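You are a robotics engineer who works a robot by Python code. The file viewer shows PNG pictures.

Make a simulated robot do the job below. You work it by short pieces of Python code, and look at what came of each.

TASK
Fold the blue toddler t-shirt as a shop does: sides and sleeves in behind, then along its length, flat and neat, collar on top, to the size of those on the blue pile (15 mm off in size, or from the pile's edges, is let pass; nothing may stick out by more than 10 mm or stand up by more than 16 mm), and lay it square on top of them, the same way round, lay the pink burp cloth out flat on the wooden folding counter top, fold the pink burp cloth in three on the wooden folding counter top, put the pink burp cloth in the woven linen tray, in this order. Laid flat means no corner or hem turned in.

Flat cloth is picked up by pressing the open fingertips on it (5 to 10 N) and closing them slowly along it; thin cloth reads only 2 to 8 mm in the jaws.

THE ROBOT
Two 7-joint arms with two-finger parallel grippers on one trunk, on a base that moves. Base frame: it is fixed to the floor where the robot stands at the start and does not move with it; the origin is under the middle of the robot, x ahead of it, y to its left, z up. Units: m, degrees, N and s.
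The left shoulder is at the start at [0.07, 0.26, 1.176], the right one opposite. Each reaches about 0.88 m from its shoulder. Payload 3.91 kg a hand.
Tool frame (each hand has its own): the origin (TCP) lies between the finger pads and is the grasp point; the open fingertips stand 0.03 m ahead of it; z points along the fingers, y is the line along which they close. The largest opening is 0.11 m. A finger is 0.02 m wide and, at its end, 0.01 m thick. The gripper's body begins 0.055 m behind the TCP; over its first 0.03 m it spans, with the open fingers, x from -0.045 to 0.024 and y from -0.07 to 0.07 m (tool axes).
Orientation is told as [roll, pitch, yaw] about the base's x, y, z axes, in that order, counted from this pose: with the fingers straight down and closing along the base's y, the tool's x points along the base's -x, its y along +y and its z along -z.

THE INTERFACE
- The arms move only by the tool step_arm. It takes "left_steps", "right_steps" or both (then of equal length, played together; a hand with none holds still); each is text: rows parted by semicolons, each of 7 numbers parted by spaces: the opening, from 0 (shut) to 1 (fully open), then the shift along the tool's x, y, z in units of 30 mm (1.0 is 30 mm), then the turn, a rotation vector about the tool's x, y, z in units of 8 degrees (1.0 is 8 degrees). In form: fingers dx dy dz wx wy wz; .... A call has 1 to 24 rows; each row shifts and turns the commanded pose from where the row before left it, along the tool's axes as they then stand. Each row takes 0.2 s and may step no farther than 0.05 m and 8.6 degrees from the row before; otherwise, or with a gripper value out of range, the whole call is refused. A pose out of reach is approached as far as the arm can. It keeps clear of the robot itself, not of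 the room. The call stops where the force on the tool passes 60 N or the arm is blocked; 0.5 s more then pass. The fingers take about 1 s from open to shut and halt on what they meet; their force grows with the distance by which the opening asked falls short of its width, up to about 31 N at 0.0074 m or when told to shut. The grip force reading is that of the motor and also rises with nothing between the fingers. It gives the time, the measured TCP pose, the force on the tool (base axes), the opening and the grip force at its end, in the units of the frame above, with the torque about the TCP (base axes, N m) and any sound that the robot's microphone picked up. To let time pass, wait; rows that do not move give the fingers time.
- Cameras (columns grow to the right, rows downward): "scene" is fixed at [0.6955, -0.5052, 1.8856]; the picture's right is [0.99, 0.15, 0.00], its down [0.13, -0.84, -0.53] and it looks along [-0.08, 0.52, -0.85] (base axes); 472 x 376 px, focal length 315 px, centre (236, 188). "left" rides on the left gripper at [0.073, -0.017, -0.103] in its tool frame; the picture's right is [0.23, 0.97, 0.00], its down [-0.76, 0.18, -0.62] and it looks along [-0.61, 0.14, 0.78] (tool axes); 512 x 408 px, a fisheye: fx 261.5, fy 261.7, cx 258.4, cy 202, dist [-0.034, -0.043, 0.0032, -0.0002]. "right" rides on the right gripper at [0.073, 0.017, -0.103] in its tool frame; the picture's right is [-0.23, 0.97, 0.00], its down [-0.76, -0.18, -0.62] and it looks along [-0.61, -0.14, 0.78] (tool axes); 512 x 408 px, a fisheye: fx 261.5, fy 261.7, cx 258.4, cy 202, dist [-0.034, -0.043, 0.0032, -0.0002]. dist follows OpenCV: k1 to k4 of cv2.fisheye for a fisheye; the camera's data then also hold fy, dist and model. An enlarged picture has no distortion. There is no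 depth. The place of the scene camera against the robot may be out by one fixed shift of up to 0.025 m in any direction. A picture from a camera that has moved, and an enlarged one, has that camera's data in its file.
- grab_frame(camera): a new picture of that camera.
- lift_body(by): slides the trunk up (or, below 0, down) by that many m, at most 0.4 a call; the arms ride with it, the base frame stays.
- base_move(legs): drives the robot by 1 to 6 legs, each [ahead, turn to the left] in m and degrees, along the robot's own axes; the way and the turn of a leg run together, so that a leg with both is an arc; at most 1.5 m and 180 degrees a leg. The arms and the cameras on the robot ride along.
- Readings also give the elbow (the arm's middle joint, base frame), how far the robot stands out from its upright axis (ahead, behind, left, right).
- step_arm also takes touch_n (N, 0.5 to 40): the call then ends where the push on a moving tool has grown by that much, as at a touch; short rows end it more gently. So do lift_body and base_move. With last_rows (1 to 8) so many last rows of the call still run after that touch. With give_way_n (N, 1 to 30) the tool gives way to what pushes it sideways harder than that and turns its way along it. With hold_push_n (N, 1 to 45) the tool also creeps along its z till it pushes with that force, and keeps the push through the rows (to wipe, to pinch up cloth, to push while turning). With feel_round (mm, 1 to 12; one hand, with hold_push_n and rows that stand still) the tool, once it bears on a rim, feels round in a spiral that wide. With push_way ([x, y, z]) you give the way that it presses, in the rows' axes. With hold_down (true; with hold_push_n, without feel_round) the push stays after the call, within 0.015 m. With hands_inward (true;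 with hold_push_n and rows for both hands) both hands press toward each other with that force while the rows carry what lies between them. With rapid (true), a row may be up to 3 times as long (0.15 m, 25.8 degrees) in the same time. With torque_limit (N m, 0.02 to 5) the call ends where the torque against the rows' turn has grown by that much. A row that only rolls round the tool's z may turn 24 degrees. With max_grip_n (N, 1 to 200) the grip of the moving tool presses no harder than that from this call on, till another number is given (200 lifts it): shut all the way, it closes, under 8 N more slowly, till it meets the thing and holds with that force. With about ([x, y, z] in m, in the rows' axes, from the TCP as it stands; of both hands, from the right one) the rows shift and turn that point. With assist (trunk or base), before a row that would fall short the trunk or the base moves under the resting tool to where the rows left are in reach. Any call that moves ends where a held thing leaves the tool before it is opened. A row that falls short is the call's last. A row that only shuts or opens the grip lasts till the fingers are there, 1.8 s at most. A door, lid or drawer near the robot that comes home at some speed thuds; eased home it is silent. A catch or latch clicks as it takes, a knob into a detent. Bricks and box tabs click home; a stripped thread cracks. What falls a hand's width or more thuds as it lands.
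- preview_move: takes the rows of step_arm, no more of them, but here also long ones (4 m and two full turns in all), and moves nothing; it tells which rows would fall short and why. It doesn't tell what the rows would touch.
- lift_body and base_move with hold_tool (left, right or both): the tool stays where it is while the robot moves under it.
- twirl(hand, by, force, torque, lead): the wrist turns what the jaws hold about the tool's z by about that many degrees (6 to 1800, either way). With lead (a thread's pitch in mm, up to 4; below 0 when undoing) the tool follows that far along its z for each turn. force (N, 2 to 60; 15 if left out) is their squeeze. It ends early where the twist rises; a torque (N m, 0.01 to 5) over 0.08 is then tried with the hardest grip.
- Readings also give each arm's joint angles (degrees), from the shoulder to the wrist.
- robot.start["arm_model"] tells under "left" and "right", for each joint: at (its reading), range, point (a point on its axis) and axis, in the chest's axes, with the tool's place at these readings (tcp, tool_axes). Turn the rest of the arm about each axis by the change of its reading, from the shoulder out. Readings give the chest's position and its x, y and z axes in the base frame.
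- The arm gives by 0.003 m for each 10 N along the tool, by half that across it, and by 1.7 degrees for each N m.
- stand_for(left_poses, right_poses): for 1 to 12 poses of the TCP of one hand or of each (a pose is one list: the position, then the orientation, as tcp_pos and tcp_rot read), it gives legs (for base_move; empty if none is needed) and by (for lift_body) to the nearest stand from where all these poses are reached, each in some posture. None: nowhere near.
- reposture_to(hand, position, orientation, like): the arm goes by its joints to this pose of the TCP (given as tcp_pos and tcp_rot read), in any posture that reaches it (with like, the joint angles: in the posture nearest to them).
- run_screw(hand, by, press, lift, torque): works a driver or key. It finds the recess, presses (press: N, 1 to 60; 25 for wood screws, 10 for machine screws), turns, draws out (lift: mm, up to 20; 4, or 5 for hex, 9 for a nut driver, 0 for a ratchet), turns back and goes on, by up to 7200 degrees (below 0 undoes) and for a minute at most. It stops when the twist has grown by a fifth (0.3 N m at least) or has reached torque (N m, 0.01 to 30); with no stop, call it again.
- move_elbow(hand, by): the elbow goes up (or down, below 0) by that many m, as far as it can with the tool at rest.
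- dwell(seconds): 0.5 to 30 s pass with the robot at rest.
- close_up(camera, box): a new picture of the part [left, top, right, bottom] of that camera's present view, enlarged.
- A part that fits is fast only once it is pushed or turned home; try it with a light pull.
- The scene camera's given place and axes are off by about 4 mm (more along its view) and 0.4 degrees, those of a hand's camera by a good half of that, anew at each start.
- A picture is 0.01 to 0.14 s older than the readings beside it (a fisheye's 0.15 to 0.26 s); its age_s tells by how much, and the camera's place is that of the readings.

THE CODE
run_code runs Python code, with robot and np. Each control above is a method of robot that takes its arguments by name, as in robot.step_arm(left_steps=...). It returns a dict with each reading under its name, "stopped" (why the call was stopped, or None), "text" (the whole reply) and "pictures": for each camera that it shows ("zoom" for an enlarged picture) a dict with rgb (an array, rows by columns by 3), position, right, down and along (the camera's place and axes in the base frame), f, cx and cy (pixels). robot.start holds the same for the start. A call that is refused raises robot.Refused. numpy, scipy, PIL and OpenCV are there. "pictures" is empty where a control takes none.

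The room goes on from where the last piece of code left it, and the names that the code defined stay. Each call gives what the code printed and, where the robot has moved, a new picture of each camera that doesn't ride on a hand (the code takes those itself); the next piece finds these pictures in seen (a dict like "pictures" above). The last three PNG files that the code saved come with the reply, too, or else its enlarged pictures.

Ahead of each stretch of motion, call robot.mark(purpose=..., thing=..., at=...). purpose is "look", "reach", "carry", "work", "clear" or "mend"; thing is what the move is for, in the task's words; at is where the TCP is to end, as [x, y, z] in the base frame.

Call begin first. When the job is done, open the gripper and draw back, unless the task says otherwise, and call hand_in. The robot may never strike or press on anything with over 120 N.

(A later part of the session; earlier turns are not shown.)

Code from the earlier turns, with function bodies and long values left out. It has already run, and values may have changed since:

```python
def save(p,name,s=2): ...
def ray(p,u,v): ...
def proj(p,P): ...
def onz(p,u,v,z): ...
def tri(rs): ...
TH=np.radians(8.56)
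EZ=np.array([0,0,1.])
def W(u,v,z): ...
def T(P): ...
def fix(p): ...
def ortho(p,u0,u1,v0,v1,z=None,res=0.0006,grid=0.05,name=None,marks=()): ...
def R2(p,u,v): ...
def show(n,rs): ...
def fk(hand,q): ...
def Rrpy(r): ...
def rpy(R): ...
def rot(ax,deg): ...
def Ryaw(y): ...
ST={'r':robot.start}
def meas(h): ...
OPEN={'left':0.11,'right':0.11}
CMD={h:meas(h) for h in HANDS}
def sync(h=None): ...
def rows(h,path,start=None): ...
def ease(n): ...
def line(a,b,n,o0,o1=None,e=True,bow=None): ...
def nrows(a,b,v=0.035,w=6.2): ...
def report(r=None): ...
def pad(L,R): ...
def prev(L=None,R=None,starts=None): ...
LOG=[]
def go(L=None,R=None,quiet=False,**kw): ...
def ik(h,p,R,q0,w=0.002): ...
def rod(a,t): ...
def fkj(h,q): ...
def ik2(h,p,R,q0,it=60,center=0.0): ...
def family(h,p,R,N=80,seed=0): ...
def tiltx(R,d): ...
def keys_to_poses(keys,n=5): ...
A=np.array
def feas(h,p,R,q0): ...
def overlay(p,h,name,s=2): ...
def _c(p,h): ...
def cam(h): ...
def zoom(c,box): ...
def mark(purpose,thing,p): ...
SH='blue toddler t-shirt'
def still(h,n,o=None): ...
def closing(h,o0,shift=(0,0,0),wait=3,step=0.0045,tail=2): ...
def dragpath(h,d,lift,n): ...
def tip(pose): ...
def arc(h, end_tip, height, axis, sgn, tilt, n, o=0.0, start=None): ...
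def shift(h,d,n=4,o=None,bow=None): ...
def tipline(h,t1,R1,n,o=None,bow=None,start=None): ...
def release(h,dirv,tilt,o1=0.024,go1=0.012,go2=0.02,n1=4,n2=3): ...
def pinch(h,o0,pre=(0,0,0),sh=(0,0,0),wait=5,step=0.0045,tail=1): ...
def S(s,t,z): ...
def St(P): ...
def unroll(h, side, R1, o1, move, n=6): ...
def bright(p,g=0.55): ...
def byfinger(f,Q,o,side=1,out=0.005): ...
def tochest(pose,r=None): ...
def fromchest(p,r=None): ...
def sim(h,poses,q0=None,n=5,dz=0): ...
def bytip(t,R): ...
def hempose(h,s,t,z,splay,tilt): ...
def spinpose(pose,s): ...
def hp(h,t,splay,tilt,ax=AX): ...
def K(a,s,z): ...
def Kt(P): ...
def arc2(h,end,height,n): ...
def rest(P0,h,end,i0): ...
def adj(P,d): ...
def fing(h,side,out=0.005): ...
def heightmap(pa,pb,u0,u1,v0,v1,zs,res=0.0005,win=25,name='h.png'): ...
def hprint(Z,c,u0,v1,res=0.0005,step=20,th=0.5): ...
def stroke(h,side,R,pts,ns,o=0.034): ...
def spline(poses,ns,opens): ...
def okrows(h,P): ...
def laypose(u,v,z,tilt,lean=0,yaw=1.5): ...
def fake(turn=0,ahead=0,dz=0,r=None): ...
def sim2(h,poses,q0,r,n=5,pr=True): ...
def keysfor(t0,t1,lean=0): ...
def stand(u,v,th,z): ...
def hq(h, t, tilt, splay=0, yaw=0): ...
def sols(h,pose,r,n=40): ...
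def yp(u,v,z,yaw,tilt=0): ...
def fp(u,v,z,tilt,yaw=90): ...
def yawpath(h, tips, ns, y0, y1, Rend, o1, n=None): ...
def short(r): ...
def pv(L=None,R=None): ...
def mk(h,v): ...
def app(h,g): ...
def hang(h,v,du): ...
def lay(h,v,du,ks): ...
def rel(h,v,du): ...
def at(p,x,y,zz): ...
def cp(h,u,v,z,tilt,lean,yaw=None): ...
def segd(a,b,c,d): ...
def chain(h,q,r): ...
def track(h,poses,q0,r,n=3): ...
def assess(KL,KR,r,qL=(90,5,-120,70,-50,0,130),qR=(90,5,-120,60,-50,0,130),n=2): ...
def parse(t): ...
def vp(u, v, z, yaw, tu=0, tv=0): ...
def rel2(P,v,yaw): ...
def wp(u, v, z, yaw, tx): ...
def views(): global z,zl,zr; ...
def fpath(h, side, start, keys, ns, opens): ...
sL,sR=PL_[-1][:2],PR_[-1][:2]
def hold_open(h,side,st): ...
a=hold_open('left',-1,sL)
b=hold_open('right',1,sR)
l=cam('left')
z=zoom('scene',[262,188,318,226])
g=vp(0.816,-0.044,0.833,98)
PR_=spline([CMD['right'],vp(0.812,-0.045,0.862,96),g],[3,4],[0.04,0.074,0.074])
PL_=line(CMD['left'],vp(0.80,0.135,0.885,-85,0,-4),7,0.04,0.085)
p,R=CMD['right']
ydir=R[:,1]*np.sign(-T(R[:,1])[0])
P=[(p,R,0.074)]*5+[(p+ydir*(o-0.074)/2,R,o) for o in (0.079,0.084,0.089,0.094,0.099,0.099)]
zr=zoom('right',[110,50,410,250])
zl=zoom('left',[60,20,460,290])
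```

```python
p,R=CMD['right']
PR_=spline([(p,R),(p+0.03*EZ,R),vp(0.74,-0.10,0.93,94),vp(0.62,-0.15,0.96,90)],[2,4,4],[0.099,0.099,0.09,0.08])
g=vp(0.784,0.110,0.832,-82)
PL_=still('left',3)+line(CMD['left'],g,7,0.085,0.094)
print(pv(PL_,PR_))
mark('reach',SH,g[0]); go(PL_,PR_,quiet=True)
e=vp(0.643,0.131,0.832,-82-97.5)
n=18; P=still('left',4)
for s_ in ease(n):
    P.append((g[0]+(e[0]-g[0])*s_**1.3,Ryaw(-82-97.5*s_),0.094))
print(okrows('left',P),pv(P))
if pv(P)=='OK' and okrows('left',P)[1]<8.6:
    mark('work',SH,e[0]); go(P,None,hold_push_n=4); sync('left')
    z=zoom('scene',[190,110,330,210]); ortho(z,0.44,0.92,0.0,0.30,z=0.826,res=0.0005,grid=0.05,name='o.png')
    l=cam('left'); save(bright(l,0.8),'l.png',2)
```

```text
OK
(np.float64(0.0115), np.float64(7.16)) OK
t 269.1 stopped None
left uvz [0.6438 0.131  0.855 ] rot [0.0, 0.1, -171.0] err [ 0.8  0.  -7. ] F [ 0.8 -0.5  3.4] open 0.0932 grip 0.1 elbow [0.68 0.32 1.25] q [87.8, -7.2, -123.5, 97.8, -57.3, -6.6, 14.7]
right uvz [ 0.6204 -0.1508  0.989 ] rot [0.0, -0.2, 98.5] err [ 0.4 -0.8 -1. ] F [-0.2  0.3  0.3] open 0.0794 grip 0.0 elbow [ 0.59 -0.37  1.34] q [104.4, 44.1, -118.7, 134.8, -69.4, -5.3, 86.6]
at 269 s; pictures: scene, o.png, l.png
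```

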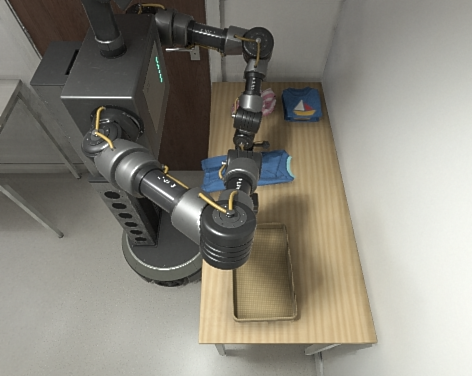

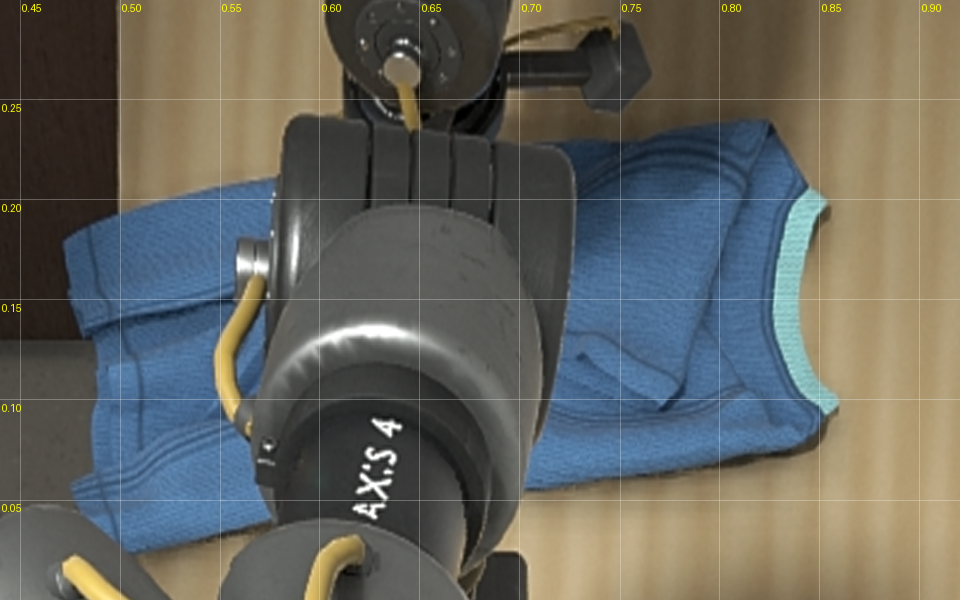

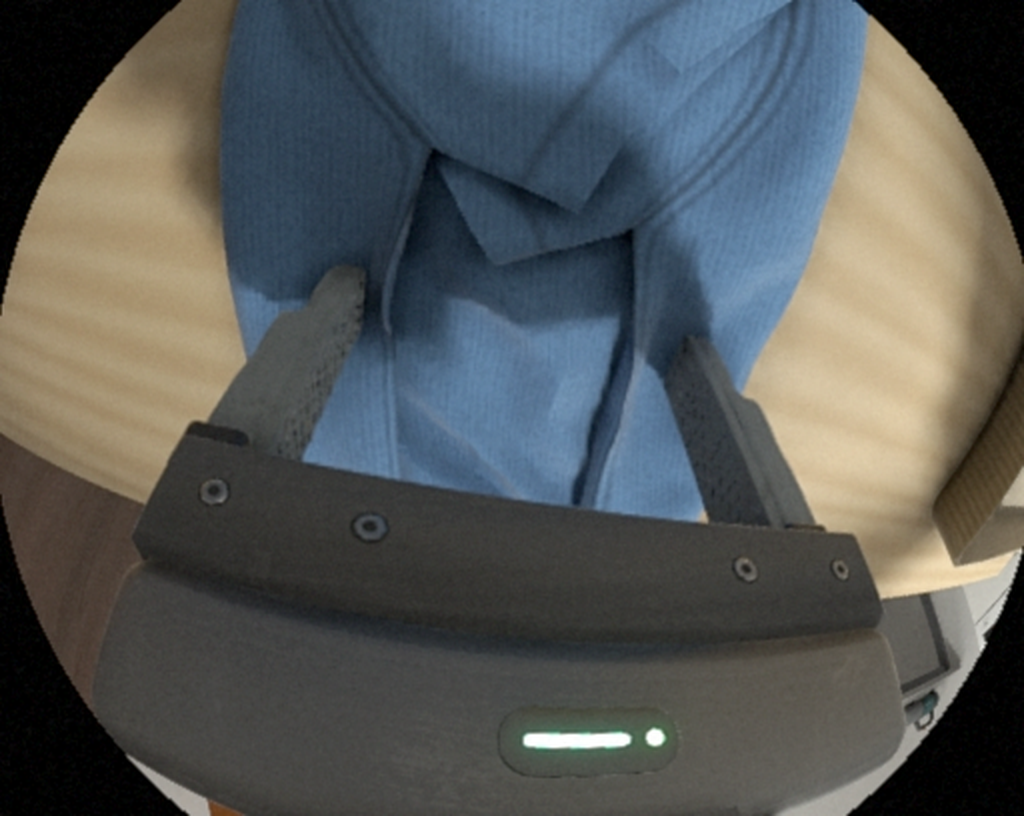

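```python
p,R=CMD['left']; p=p-0.001*EZ
P=line((p,R),(p+W(-0.005,0.008,0),rot(EZ,-8.5)@R),5,0.094)
go(P,None,hold_push_n=4,quiet=True); sync('left')
p,R=CMD['left']
PL_=spline([(p,R),(p+0.028*EZ,R),vp(0.68,0.21,0.92,-140,10,-4),hq('left',(0.735,0.235,0.935),26,12)],[2,6,7],[0.094,0.094,0.085,0.07])
PR_=still('right',3)+spline([CMD['right'],hq('right',(0.735,-0.02,0.935),26,12)],[12],[0.08,0.07])
print(okrows('left',PL_),pv(PL_,PR_))
if pv(PL_,PR_)=='OK' and okrows('left',PL_)[1]<8.6:
    mark('reach',SH,W(0.48,0.2,0.86)); go(PL_,PR_)
    zl=zoom('left',[10,30,330,290]); ortho(zl,0.44,0.90,0.02,0.28,z=0.828,res=0.0005,grid=0.02,name='o2.png')
    zr=zoom('right',[180,30,500,290]); ortho(zr,0.44,0.90,0.02,0.28,z=0.828,res=0.0005,grid=0.02,name='o3.png')
    r=robot.base_move(legs=[[-0.23,0]]); ST['r']=r; LOG.append(r['text']); sync(); report()
    b=r['robot x, y, heading']; print(b, np.round(T(A([b[0],b[1],0])),3), b[2]-np.degrees(TH), r['chest position'])
    z=zoom('scene',[190,110,330,210]); ortho(z,0.44,0.92,0.0,0.30,z=0.826,res=0.0005,grid=0.02,name='o.png')
```

```text
(np.float64(0.0221), np.float64(8.24)) OK
t 274.2 stopped None
left uvz [0.7226 0.2416 0.9598] rot [26.4, -10.9, -87.0] err [ 0.5  0.4 -1.6] F [-0.3 -0.2  1. ] open 0.0704 grip 0.1 elbow [0.68 0.51 1.3 ] q [94.3, 21.2, -115.6, 123.3, -57.7, -36.5, 92.9]
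right uvz [ 0.722  -0.0263  0.9606] rot [-26.2, -10.8, 103.7] err [-0.1 -0.  -0.8] F [-0.4 -0.1  0.3] open 0.0704 grip 0.0 elbow [ 0.64 -0.3   1.28] q [92.3, 32.7, -113.1, 125.7, -56.1, -35.8, 81.5]
t 276.3 stopped None
left uvz [0.4953 0.2436 0.9608] rot [26.5, -10.8, -87.1] err [0. 0. 0.] F [-0.1  0.   1.1] open 0.0704 grip 0.0 elbow [0.45 0.51 1.3 ] q [94.3, 21.3, -115.6, 123.3, -57.7, -36.4, 92.8]
right uvz [ 0.4939 -0.0249  0.9612] rot [-26.2, -10.8, 103.7] err [0. 0. 0.] F [-0.1  0.2  0.7] open 0.0704 grip 0.1 elbow [ 0.41 -0.3   1.28] q [92.2, 32.7, -113.1, 125.7, -56.1, -35.8, 81.5]
[-0.0052, 0.1414, 8.0] [0.016 0.141 0.   ] -0.5600000000000005 [-0.0086, 0.1421, 1.2815]
at 276 s; pictures: scene, o2.png, o3.png, o.png
```

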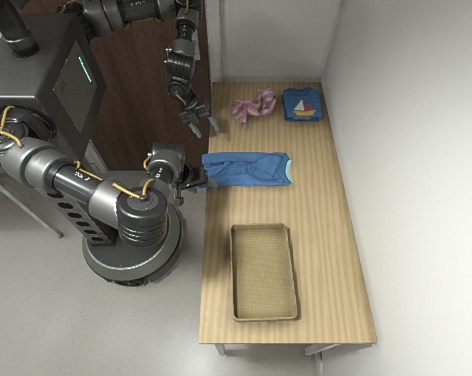

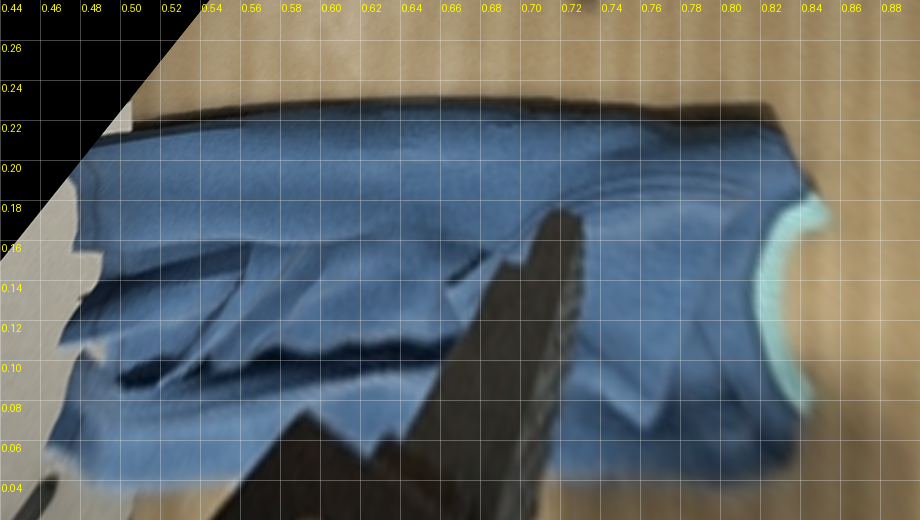

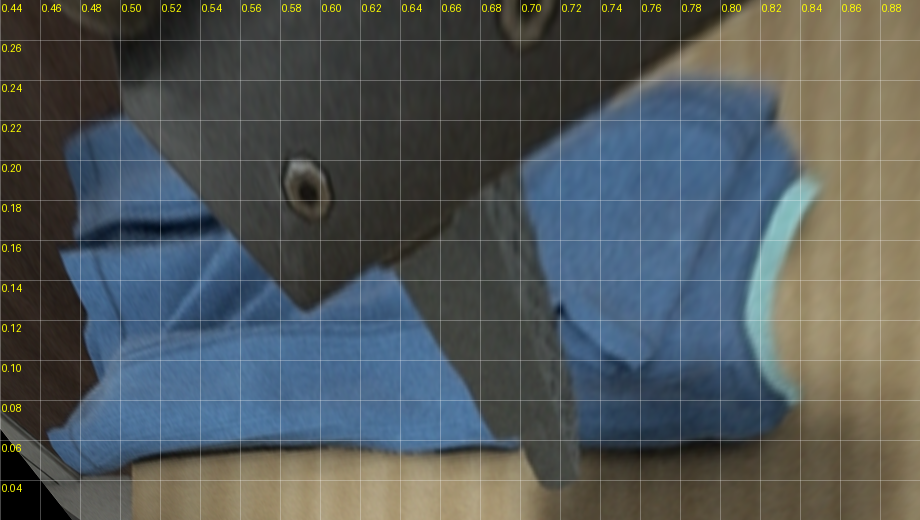

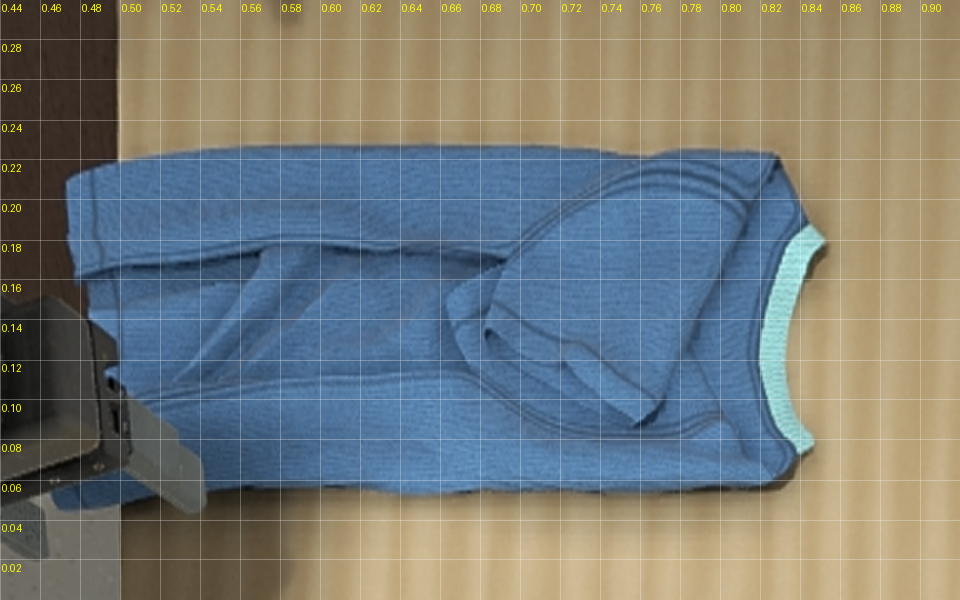

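```python
l=cam('left'); r_=cam('right')
save(bright(l,0.7),'l.png',2); save(bright(r_,0.7),'r.png',2)
z=zoom('scene',[192,143,242,195]); save(bright(z,0.8),'z.png',2)
```

```text
at 276 s; pictures: l.png, r.png, z.png
```

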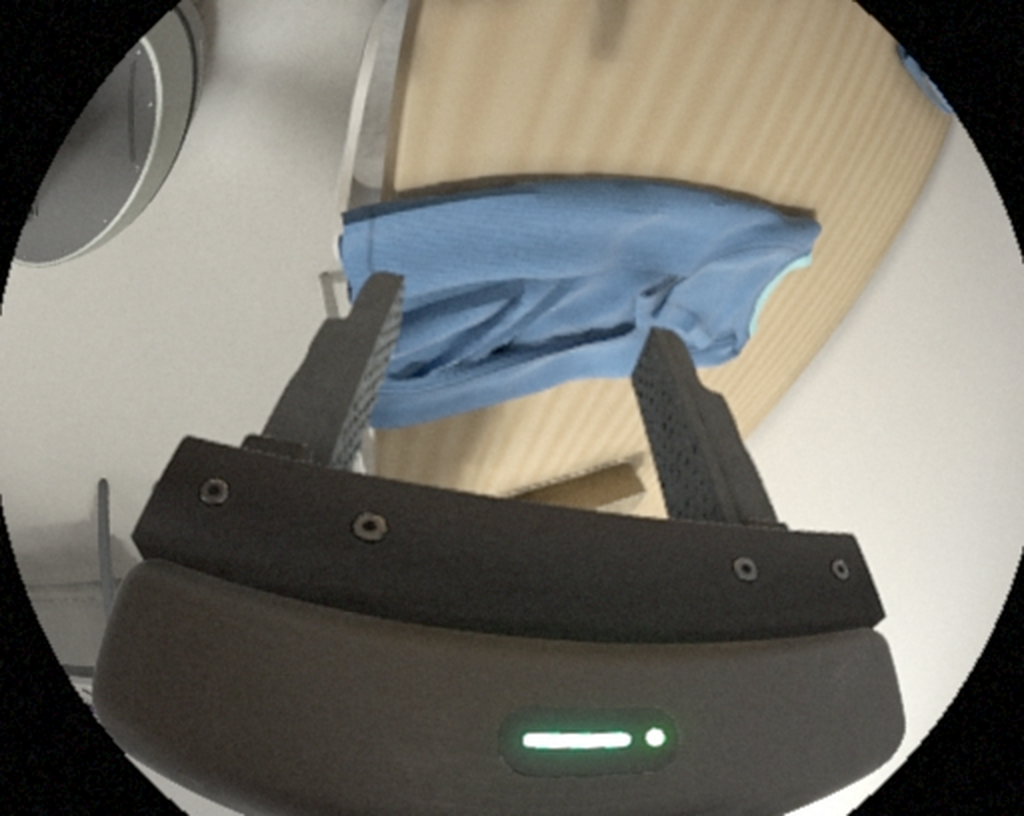

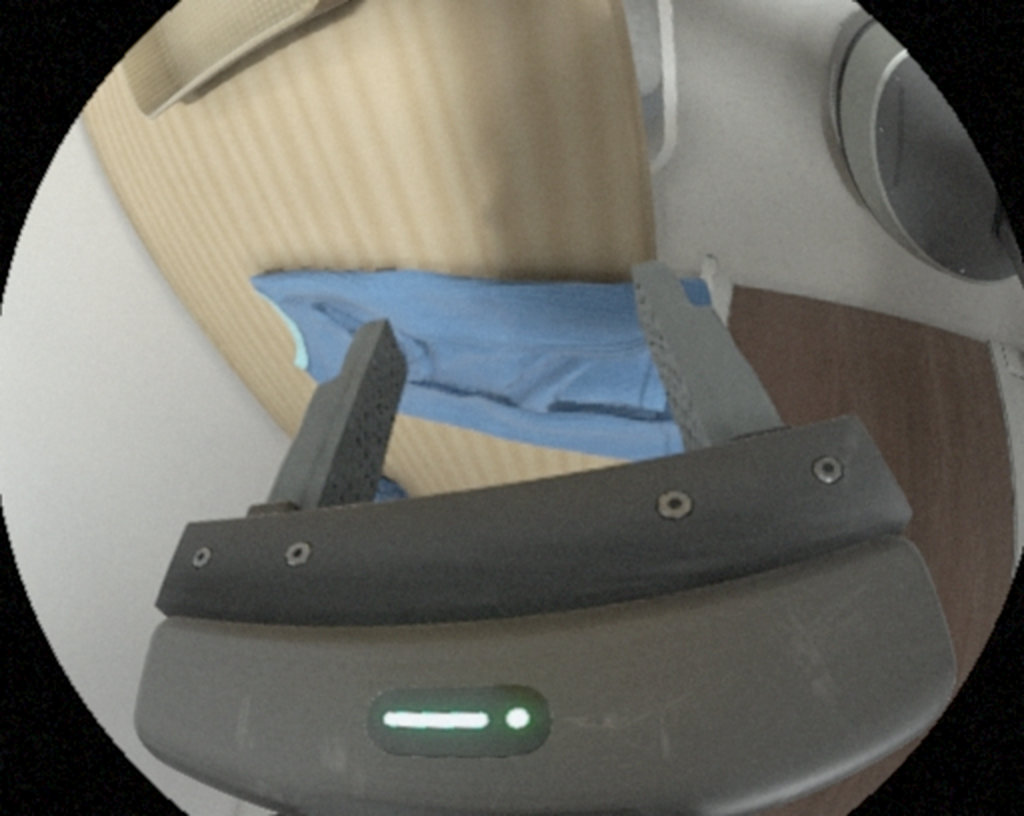

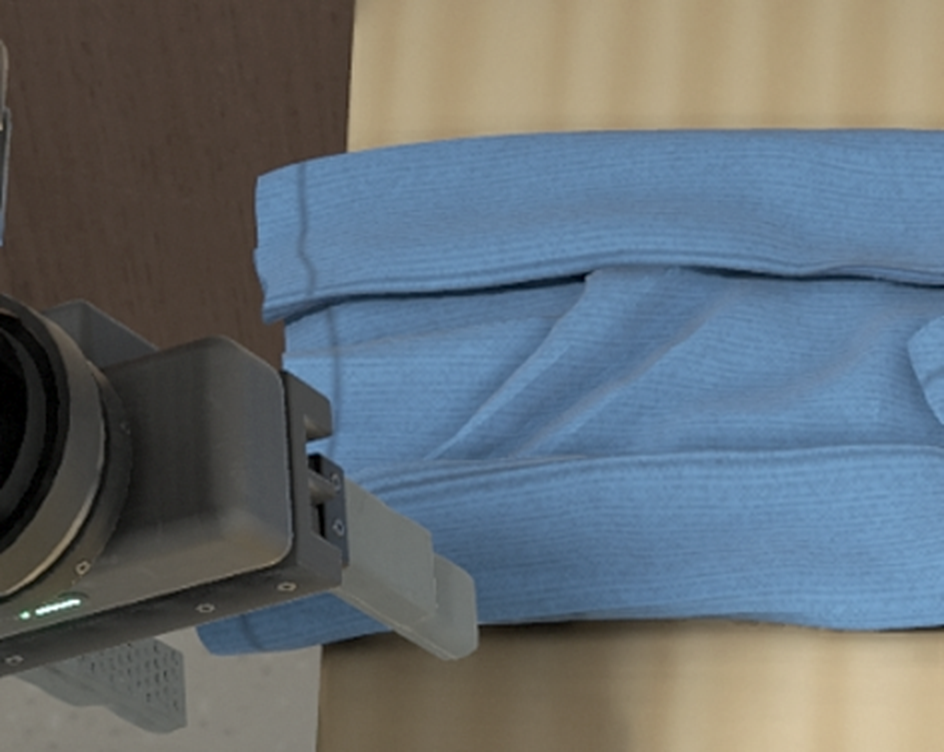

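```python
show('hemL',[R2(z,258,178),R2(l,342,217)]); show('hemR',[R2(z,205,652),R2(r_,708,278)])
tl,sp=45,14
gL=(0.497,0.193,0.828); gR=(0.493,0.066,0.827)
def app2(h,g):
    return spline([CMD[h],hq(h,(g[0]-0.018,g[1],g[2]+0.05),42,sp),hq(h,(g[0]-0.018,g[1],g[2]+0.02),tl,sp),hq(h,g,tl,sp)],[5,2,3],[0.07,0.07,0.07,0.066])
PL_,PR_=app2('left',gL),app2('right',gR)
print(okrows('left',PL_),okrows('right',PR_),pv(PL_,PR_))
if pv(PL_,PR_)=='OK':
    mark('reach',SH,PL_[-1][0]); r=go(PL_,PR_,quiet=True)
    cl=lambda h:[(*CMD[h],o) for o in (0.04,0.015,0)]
    go(cl('left'),cl('right'))
    l=cam('left'); r_=cam('right'); save(bright(l,0.8),'l.png',2); save(bright(r_,0.8),'r.png',2)
    z=zoom('scene',[190,110,330,210]); ortho(z,0.44,0.92,0.0,0.30,z=0.826,res=0.0005,grid=0.02,name='o.png')
```

```text
hemL [0.4724 0.2106 0.8247] [0.0005 0.0005]
hemR [0.4653 0.056  0.8104] [0.0006 0.0006]
(np.float64(0.0205), np.float64(3.22)) (np.float64(0.0289), np.float64(3.29)) OK
t 290.4 stopped None
left uvz [0.4773 0.2005 0.8486] rot [46.0, -9.7, -91.4] err [0.8 0.2 0. ] F [0.1 0.2 2.7] open 0.0043 grip 31.4 elbow [0.46 0.38 1.22] q [84.9, 0.3, -143.7, 113.8, -31.8, -70.4, 92.9]
right uvz [0.4731 0.059  0.8485] rot [-46.0, -9.9, 108.9] err [0.6 0.3 0.9] F [-2.4 -0.3  3. ] open 0.0052 grip 30.7 elbow [ 0.46 -0.14  1.22] q [85.1, 5.0, -147.9, 115.8, -11.2, -71.1, 73.0]
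at 290 s; pictures: scene, l.png, r.png, o.png
```

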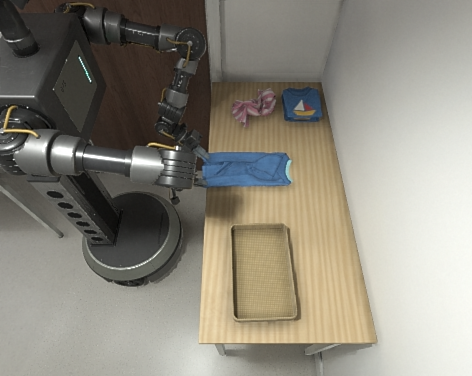

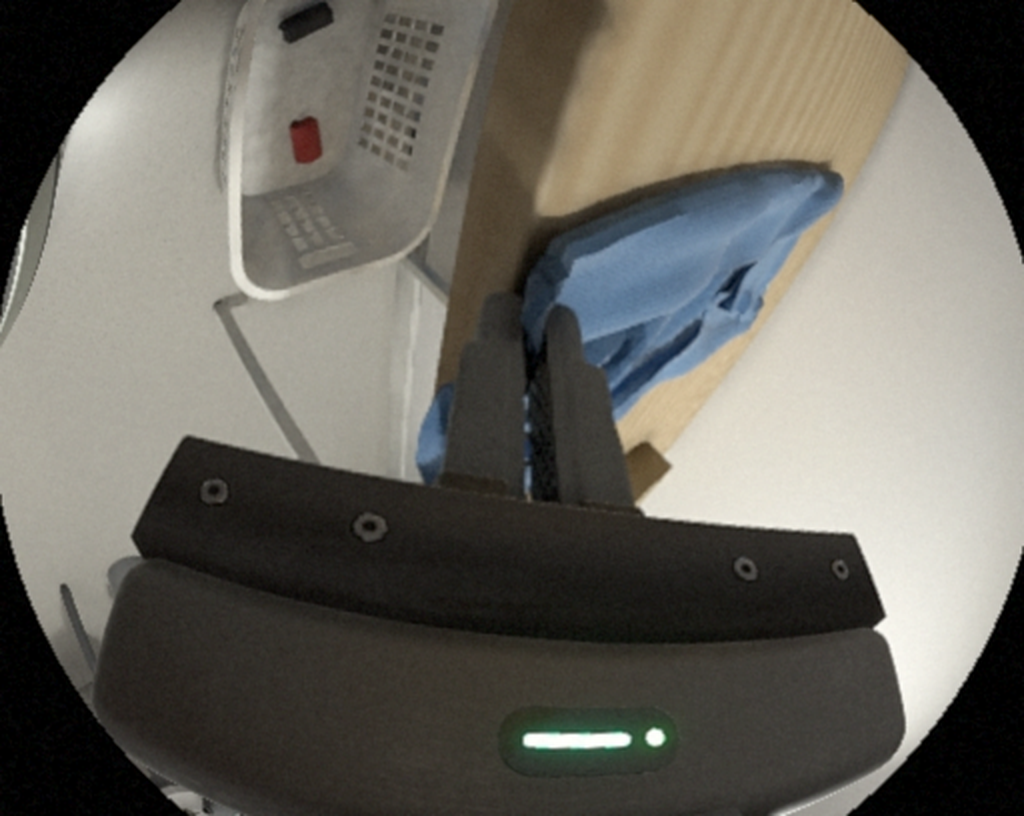

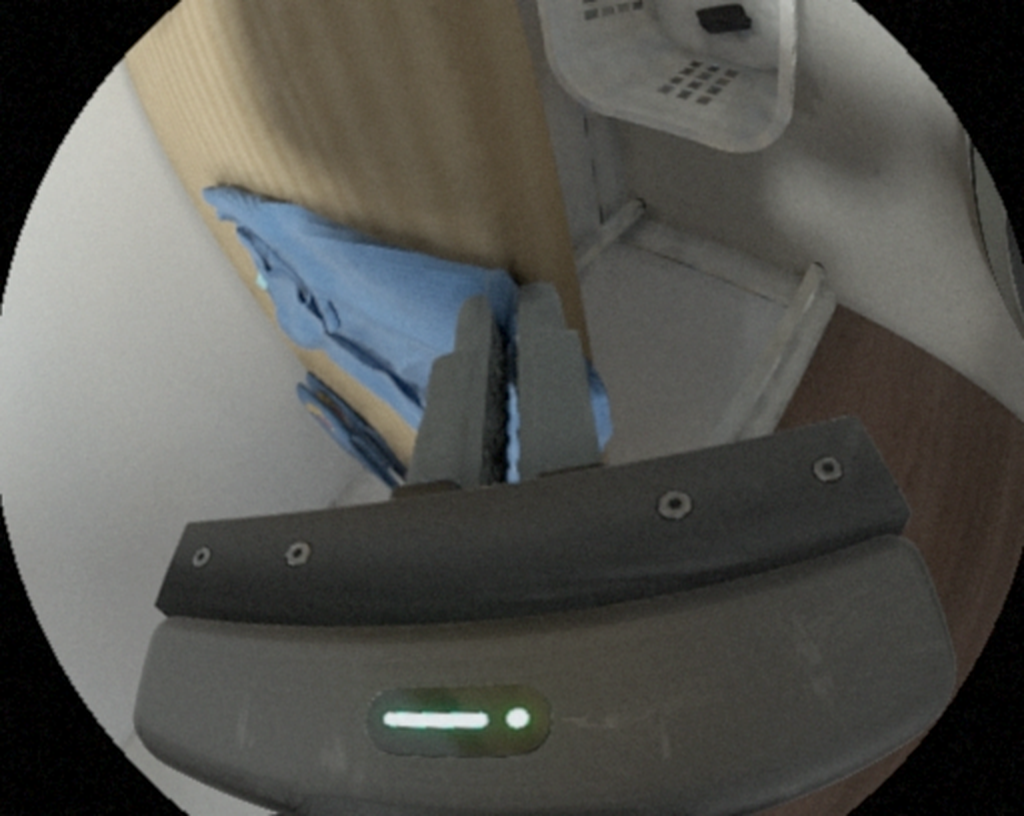

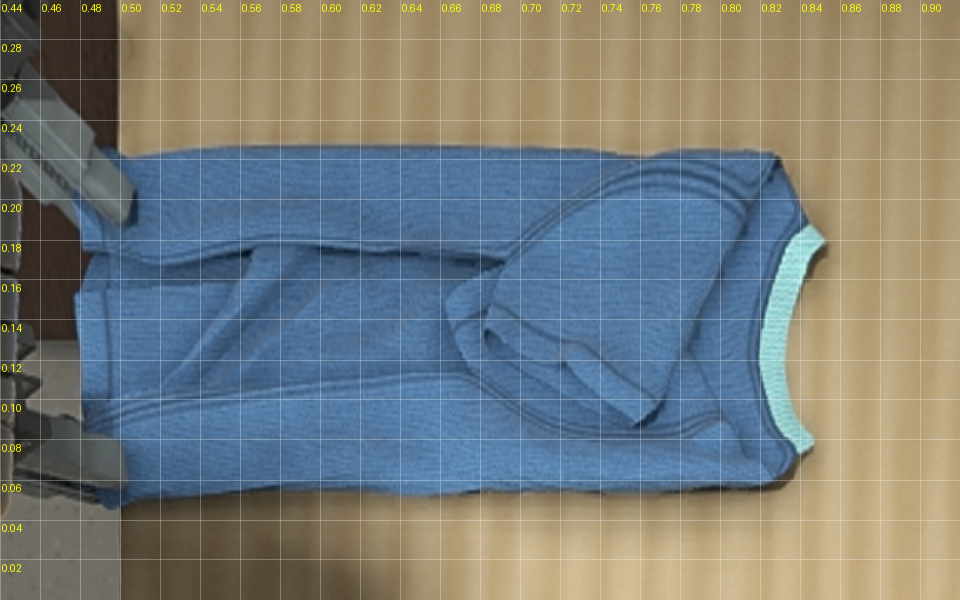

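```python
def lift1(h,v0,v1,du):
    return spline([CMD[h],hq(h,(0.497+du,v0,0.862),34,sp),hq(h,(0.512+du,v1,0.912),4,12)],[3,6],[0]*3)
PL_,PR_=lift1('left',0.194,0.201,0),lift1('right',0.066,0.072,0)
print(okrows('left',PL_),pv(PL_,PR_))
if pv(PL_,PR_)=='OK':
    mark('work',SH,W(0.785,0.204,0.885)); go(PL_,PR_)
    r=robot.base_move(legs=[[0.222,0]]); ST['r']=r; LOG.append(r['text']); sync(); report()
    b=r['robot x, y, heading']; print(b, np.round(T(A([b[0],b[1],0])),3), b[2]-np.degrees(TH), r['chest position'])
    zl=zoom('left',[90,40,420,280]); ortho(zl,0.58,0.90,0.08,0.28,z=0.828,res=0.0003,grid=0.02,name='o2.png')
    zr=zoom('right',[90,40,420,280]); ortho(zr,0.58,0.90,0.0,0.2,z=0.828,res=0.0003,grid=0.02,name='o3.png')
    l=cam('left'); save(bright(l,0.8),'l.png',2)
```

```text
(np.float64(0.0146), np.float64(5.01)) OK
t 292.8 stopped None
left uvz [0.5114 0.2075 0.9411] rot [3.8, -12.2, -82.3] err [ 1.4  0.3 -0.2] F [-0.3 -0.1  0.1] open 0.0039 grip 31.0 elbow [0.46 0.47 1.3 ] q [95.4, 16.0, -115.2, 103.9, -53.4, -3.5, 86.4]
right uvz [0.5116 0.0657 0.9417] rot [-4.0, -12.1, 99.6] err [ 1.6 -0.1  0.4] F [-0.5  0.4  0.3] open 0.0049 grip 31.2 elbow [ 0.45 -0.2   1.29] q [93.4, 16.7, -111.7, 103.1, -56.6, -4.1, 83.7]
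t 294.9 stopped None
left uvz [0.7338 0.2024 0.9399] rot [3.7, -12.2, -82.5] err [0. 0. 0.] F [-0.4  0.2  0. ] open 0.0039 grip 30.8 elbow [0.68 0.47 1.3 ] q [95.4, 16.0, -115.2, 104.0, -53.4, -3.6, 86.5]
right uvz [0.7335 0.0606 0.9403] rot [-3.9, -12.1, 99.3] err [0. 0. 0.] F [-0.3  0.2 -0.1] open 0.0049 grip 31.3 elbow [ 0.67 -0.21  1.29] q [93.4, 16.7, -111.7, 103.2, -56.6, -4.1, 83.8]
[0.2099, 0.1709, 7.7] [0.233 0.138 0.   ] -0.8600000000000003 [0.2141, 0.1728, 1.2756]
at 295 s; pictures: scene, o2.png, o3.png, l.png
```

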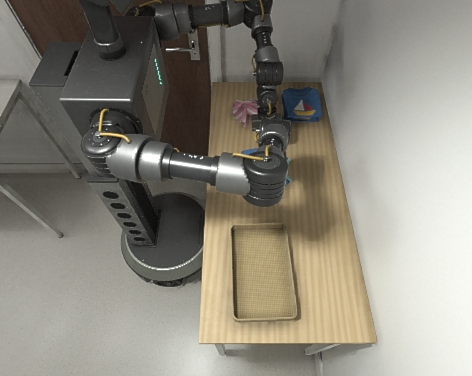

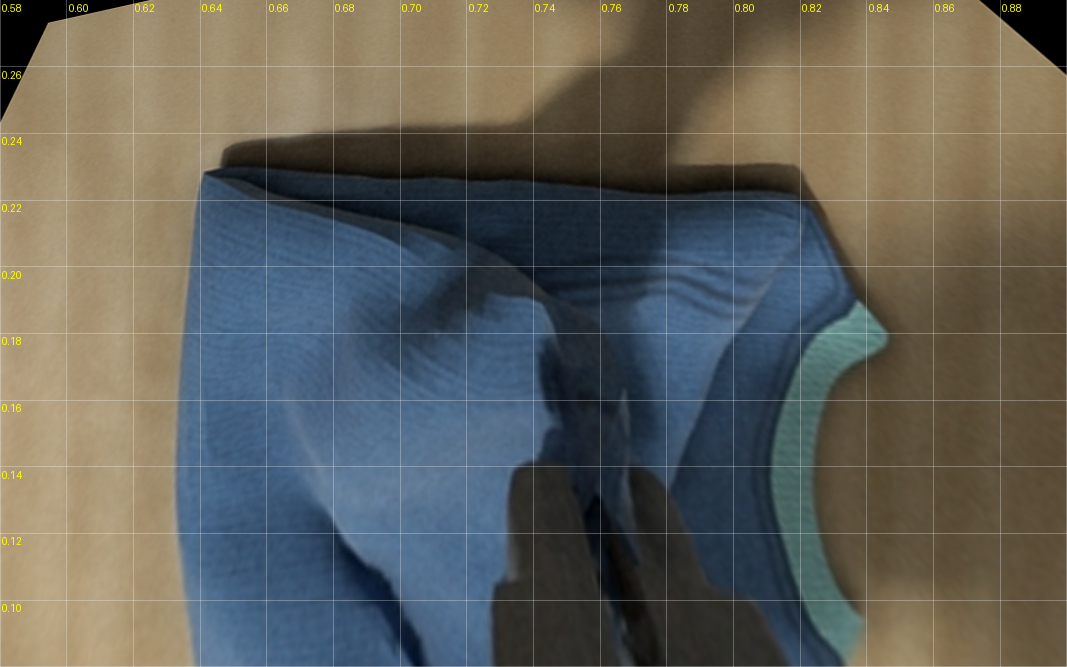

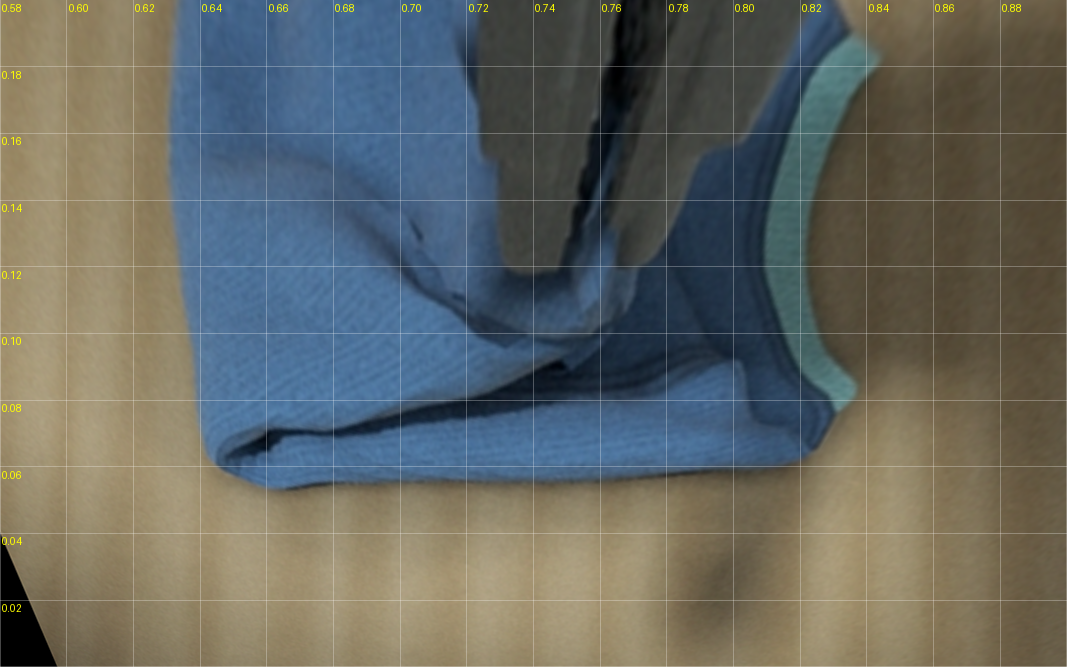

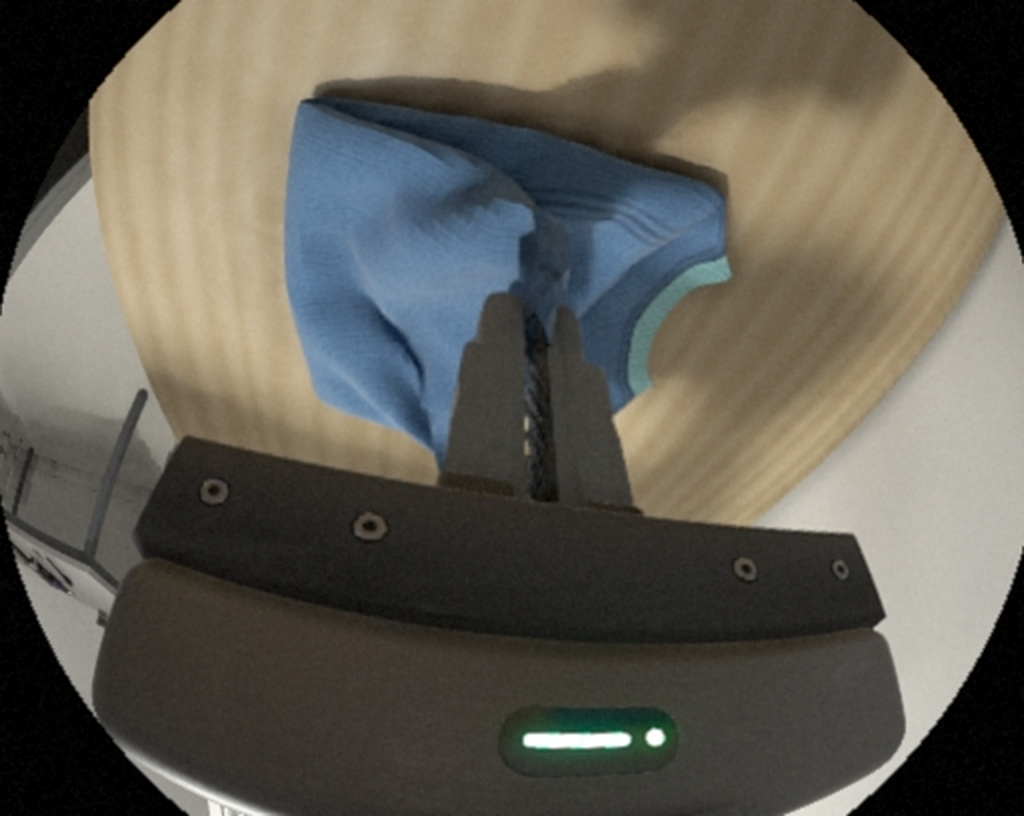

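```python
for te in (-20,-15,-10):
    PL_=spline([CMD['left'],hq('left',(0.760,0.203,0.882),-8,12),hq('left',(0.774,0.205,0.853),te,12)],[3,4],[0]*3)
    PR_=spline([CMD['right'],hq('right',(0.760,0.072,0.882),-8,12),hq('right',(0.774,0.075,0.853),te,12)],[3,4],[0]*3)
    res=pv(PL_,PR_); print(te,res)
    if res=='OK': break
if res=='OK':
    go(PL_,PR_)
    zl=zoom('left',[90,40,420,280]); ortho(zl,0.58,0.90,0.08,0.28,z=0.828,res=0.0003,grid=0.02,name='o2.png')
    zr=zoom('right',[90,40,420,280]); ortho(zr,0.58,0.90,0.0,0.2,z=0.828,res=0.0003,grid=0.02,name='o3.png')
    l=cam('left'); save(bright(l,0.8),'l.png',2)
```

```text
-20 OK
t 296.8 stopped None
left uvz [0.7822 0.2106 0.8822] rot [-20.0, -11.2, -77.4] err [-1.9 -0.6  1.6] F [-1.2 -0.1 -0.6] open 0.0038 grip 30.9 elbow [0.69 0.4  1.24] q [87.3, 4.6, -122.3, 61.9, -57.5, 35.0, 65.2]
right uvz [0.7823 0.0686 0.8818] rot [20.0, -11.2, 94.5] err [-1.7 -0.1  1.2] F [-0.4  0.5  0.5] open 0.0048 grip 31.4 elbow [ 0.68 -0.11  1.23] q [85.8, 1.2, -120.2, 56.7, -61.5, 35.3, 61.1]
at 297 s; pictures: scene, o2.png, o3.png, l.png
```

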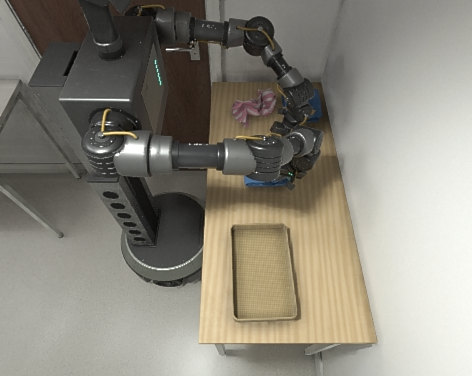

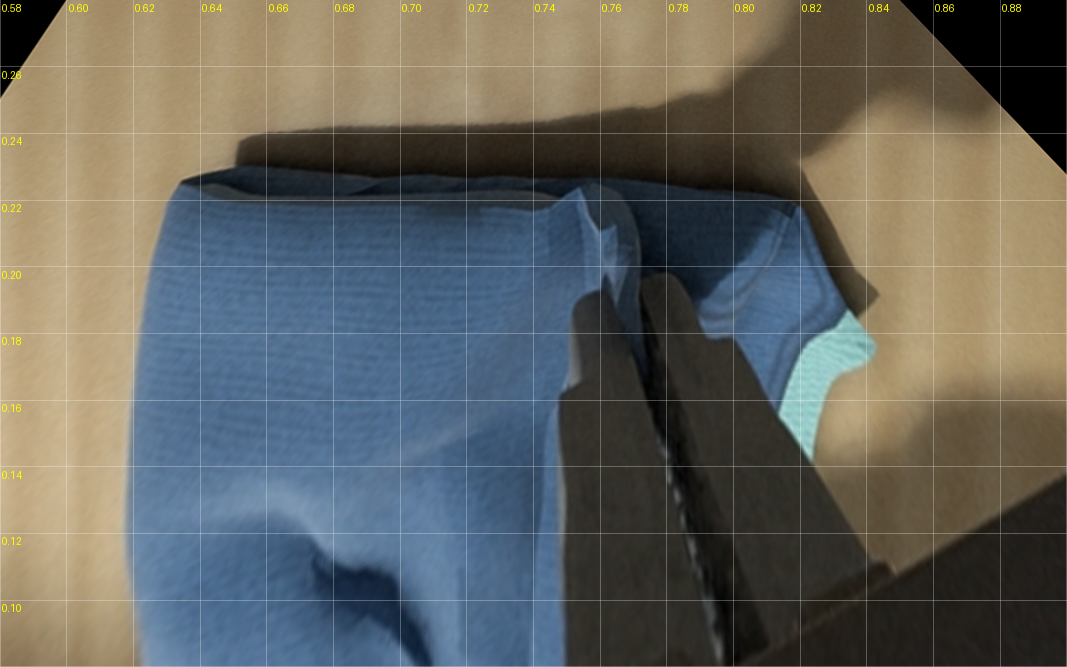

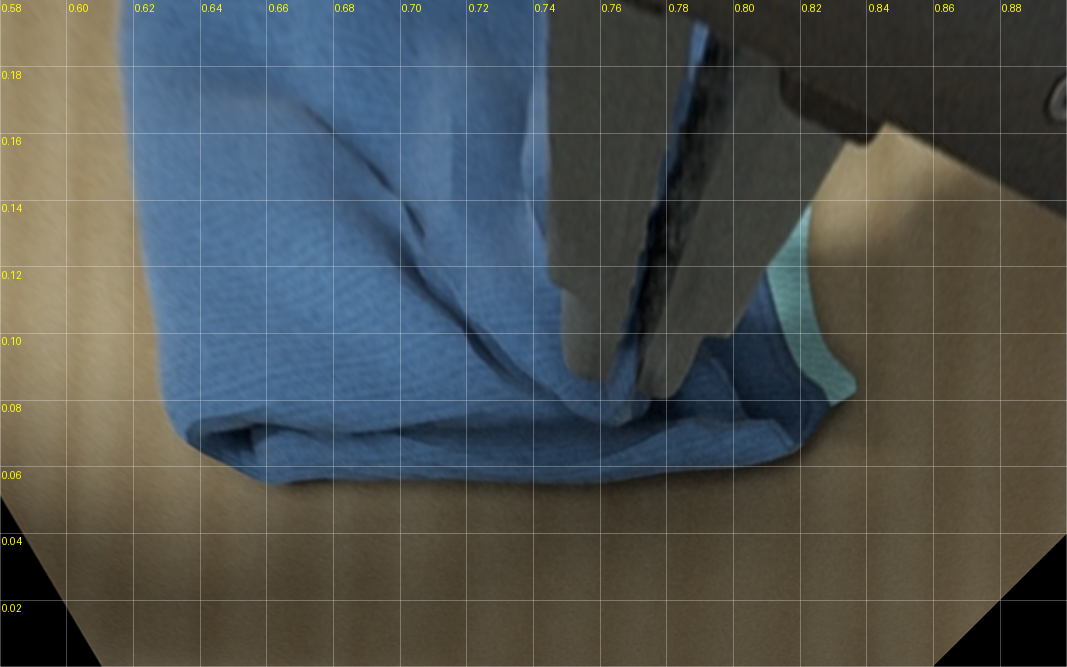

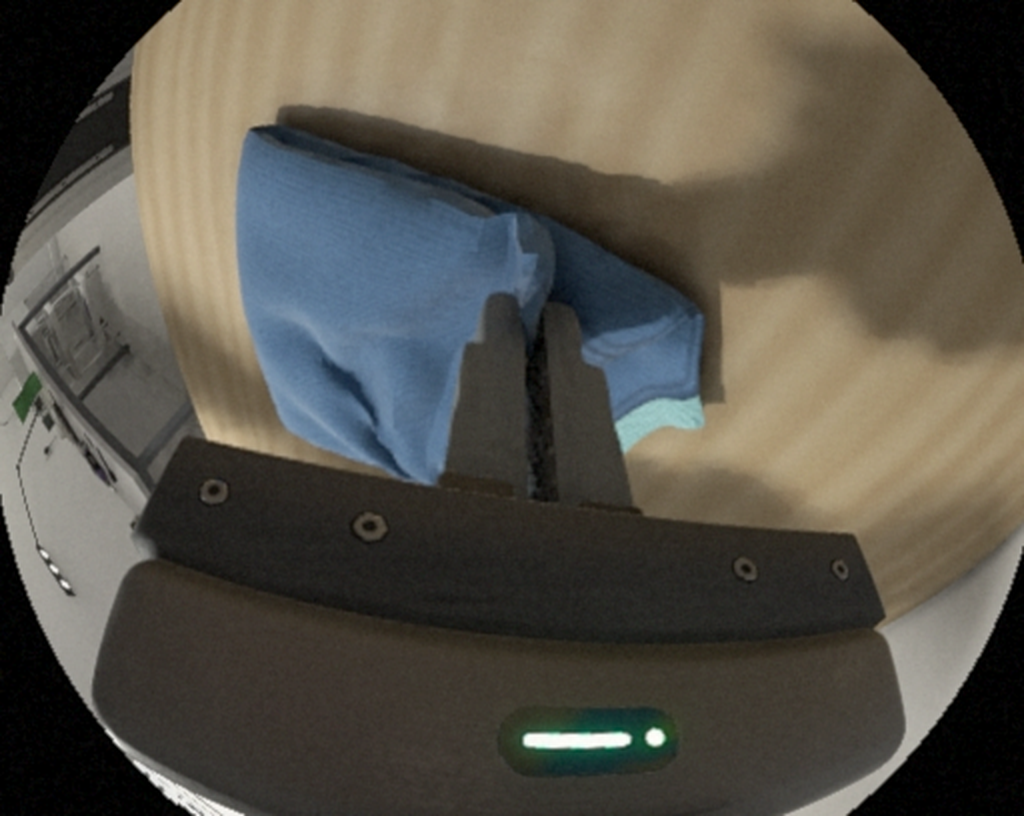

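```python
def rel3(h,v,side):
    P=line(CMD[h],hq(h,(0.778,v,0.853),-20,12),3,0)
    P+=[(*hq(h,(0.783,v,0.854),-16,12),0.016),(*hq(h,(0.793,v,0.855),-9,12),0.03)]
    P+=spline([P[-1][:2],hq(h,(0.812,v,0.857),2,12),hq(h,(0.828,v,0.864),10,12),hq(h,(0.82,v+0.01*side,0.905),10,9)],[2,2,3],[0.03,0.036,0.04,0.045])
    return P
PL_,PR_=rel3('left',0.195,1),rel3('right',0.075,-1)
res=pv(PL_,PR_); print(okrows('left',PL_),res)
if res=='OK':
    mark('clear',SH,PL_[-1][0]); go(PL_,PR_)
    zl=zoom('left',[50,40,380,280]); ortho(zl,0.58,0.90,0.02,0.28,z=0.835,res=0.0003,grid=0.02,name='o2.png')
    zr=zoom('right',[130,40,460,280]); ortho(zr,0.58,0.90,0.0,0.26,z=0.835,res=0.0003,grid=0.02,name='o3.png')
    l=cam('left'); r_=cam('right'); save(bright(l,0.8),'l.png',2)
```

```text
(np.float64(0.0182), np.float64(7.0)) OK
t 299.8 stopped None
left uvz [0.8132 0.2097 0.935 ] rot [10.4, -9.1, -83.3] err [-1.7  0.   0.8] F [-0.6 -0.   0.7] open 0.0447 grip 0.0 elbow [0.69 0.45 1.3 ] q [95.1, 12.5, -117.8, 89.2, -52.1, -2.6, 76.8]
right uvz [0.8132 0.0607 0.9349] rot [-10.1, -8.8, 100.3] err [-1.7  0.4  0.7] F [-0.3  0.1  0. ] open 0.0455 grip 0.1 elbow [ 0.68 -0.18  1.28] q [93.2, 11.6, -114.3, 86.7, -55.3, -2.7, 73.7]
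at 300 s; pictures: scene, o2.png, o3.png, l.png
```

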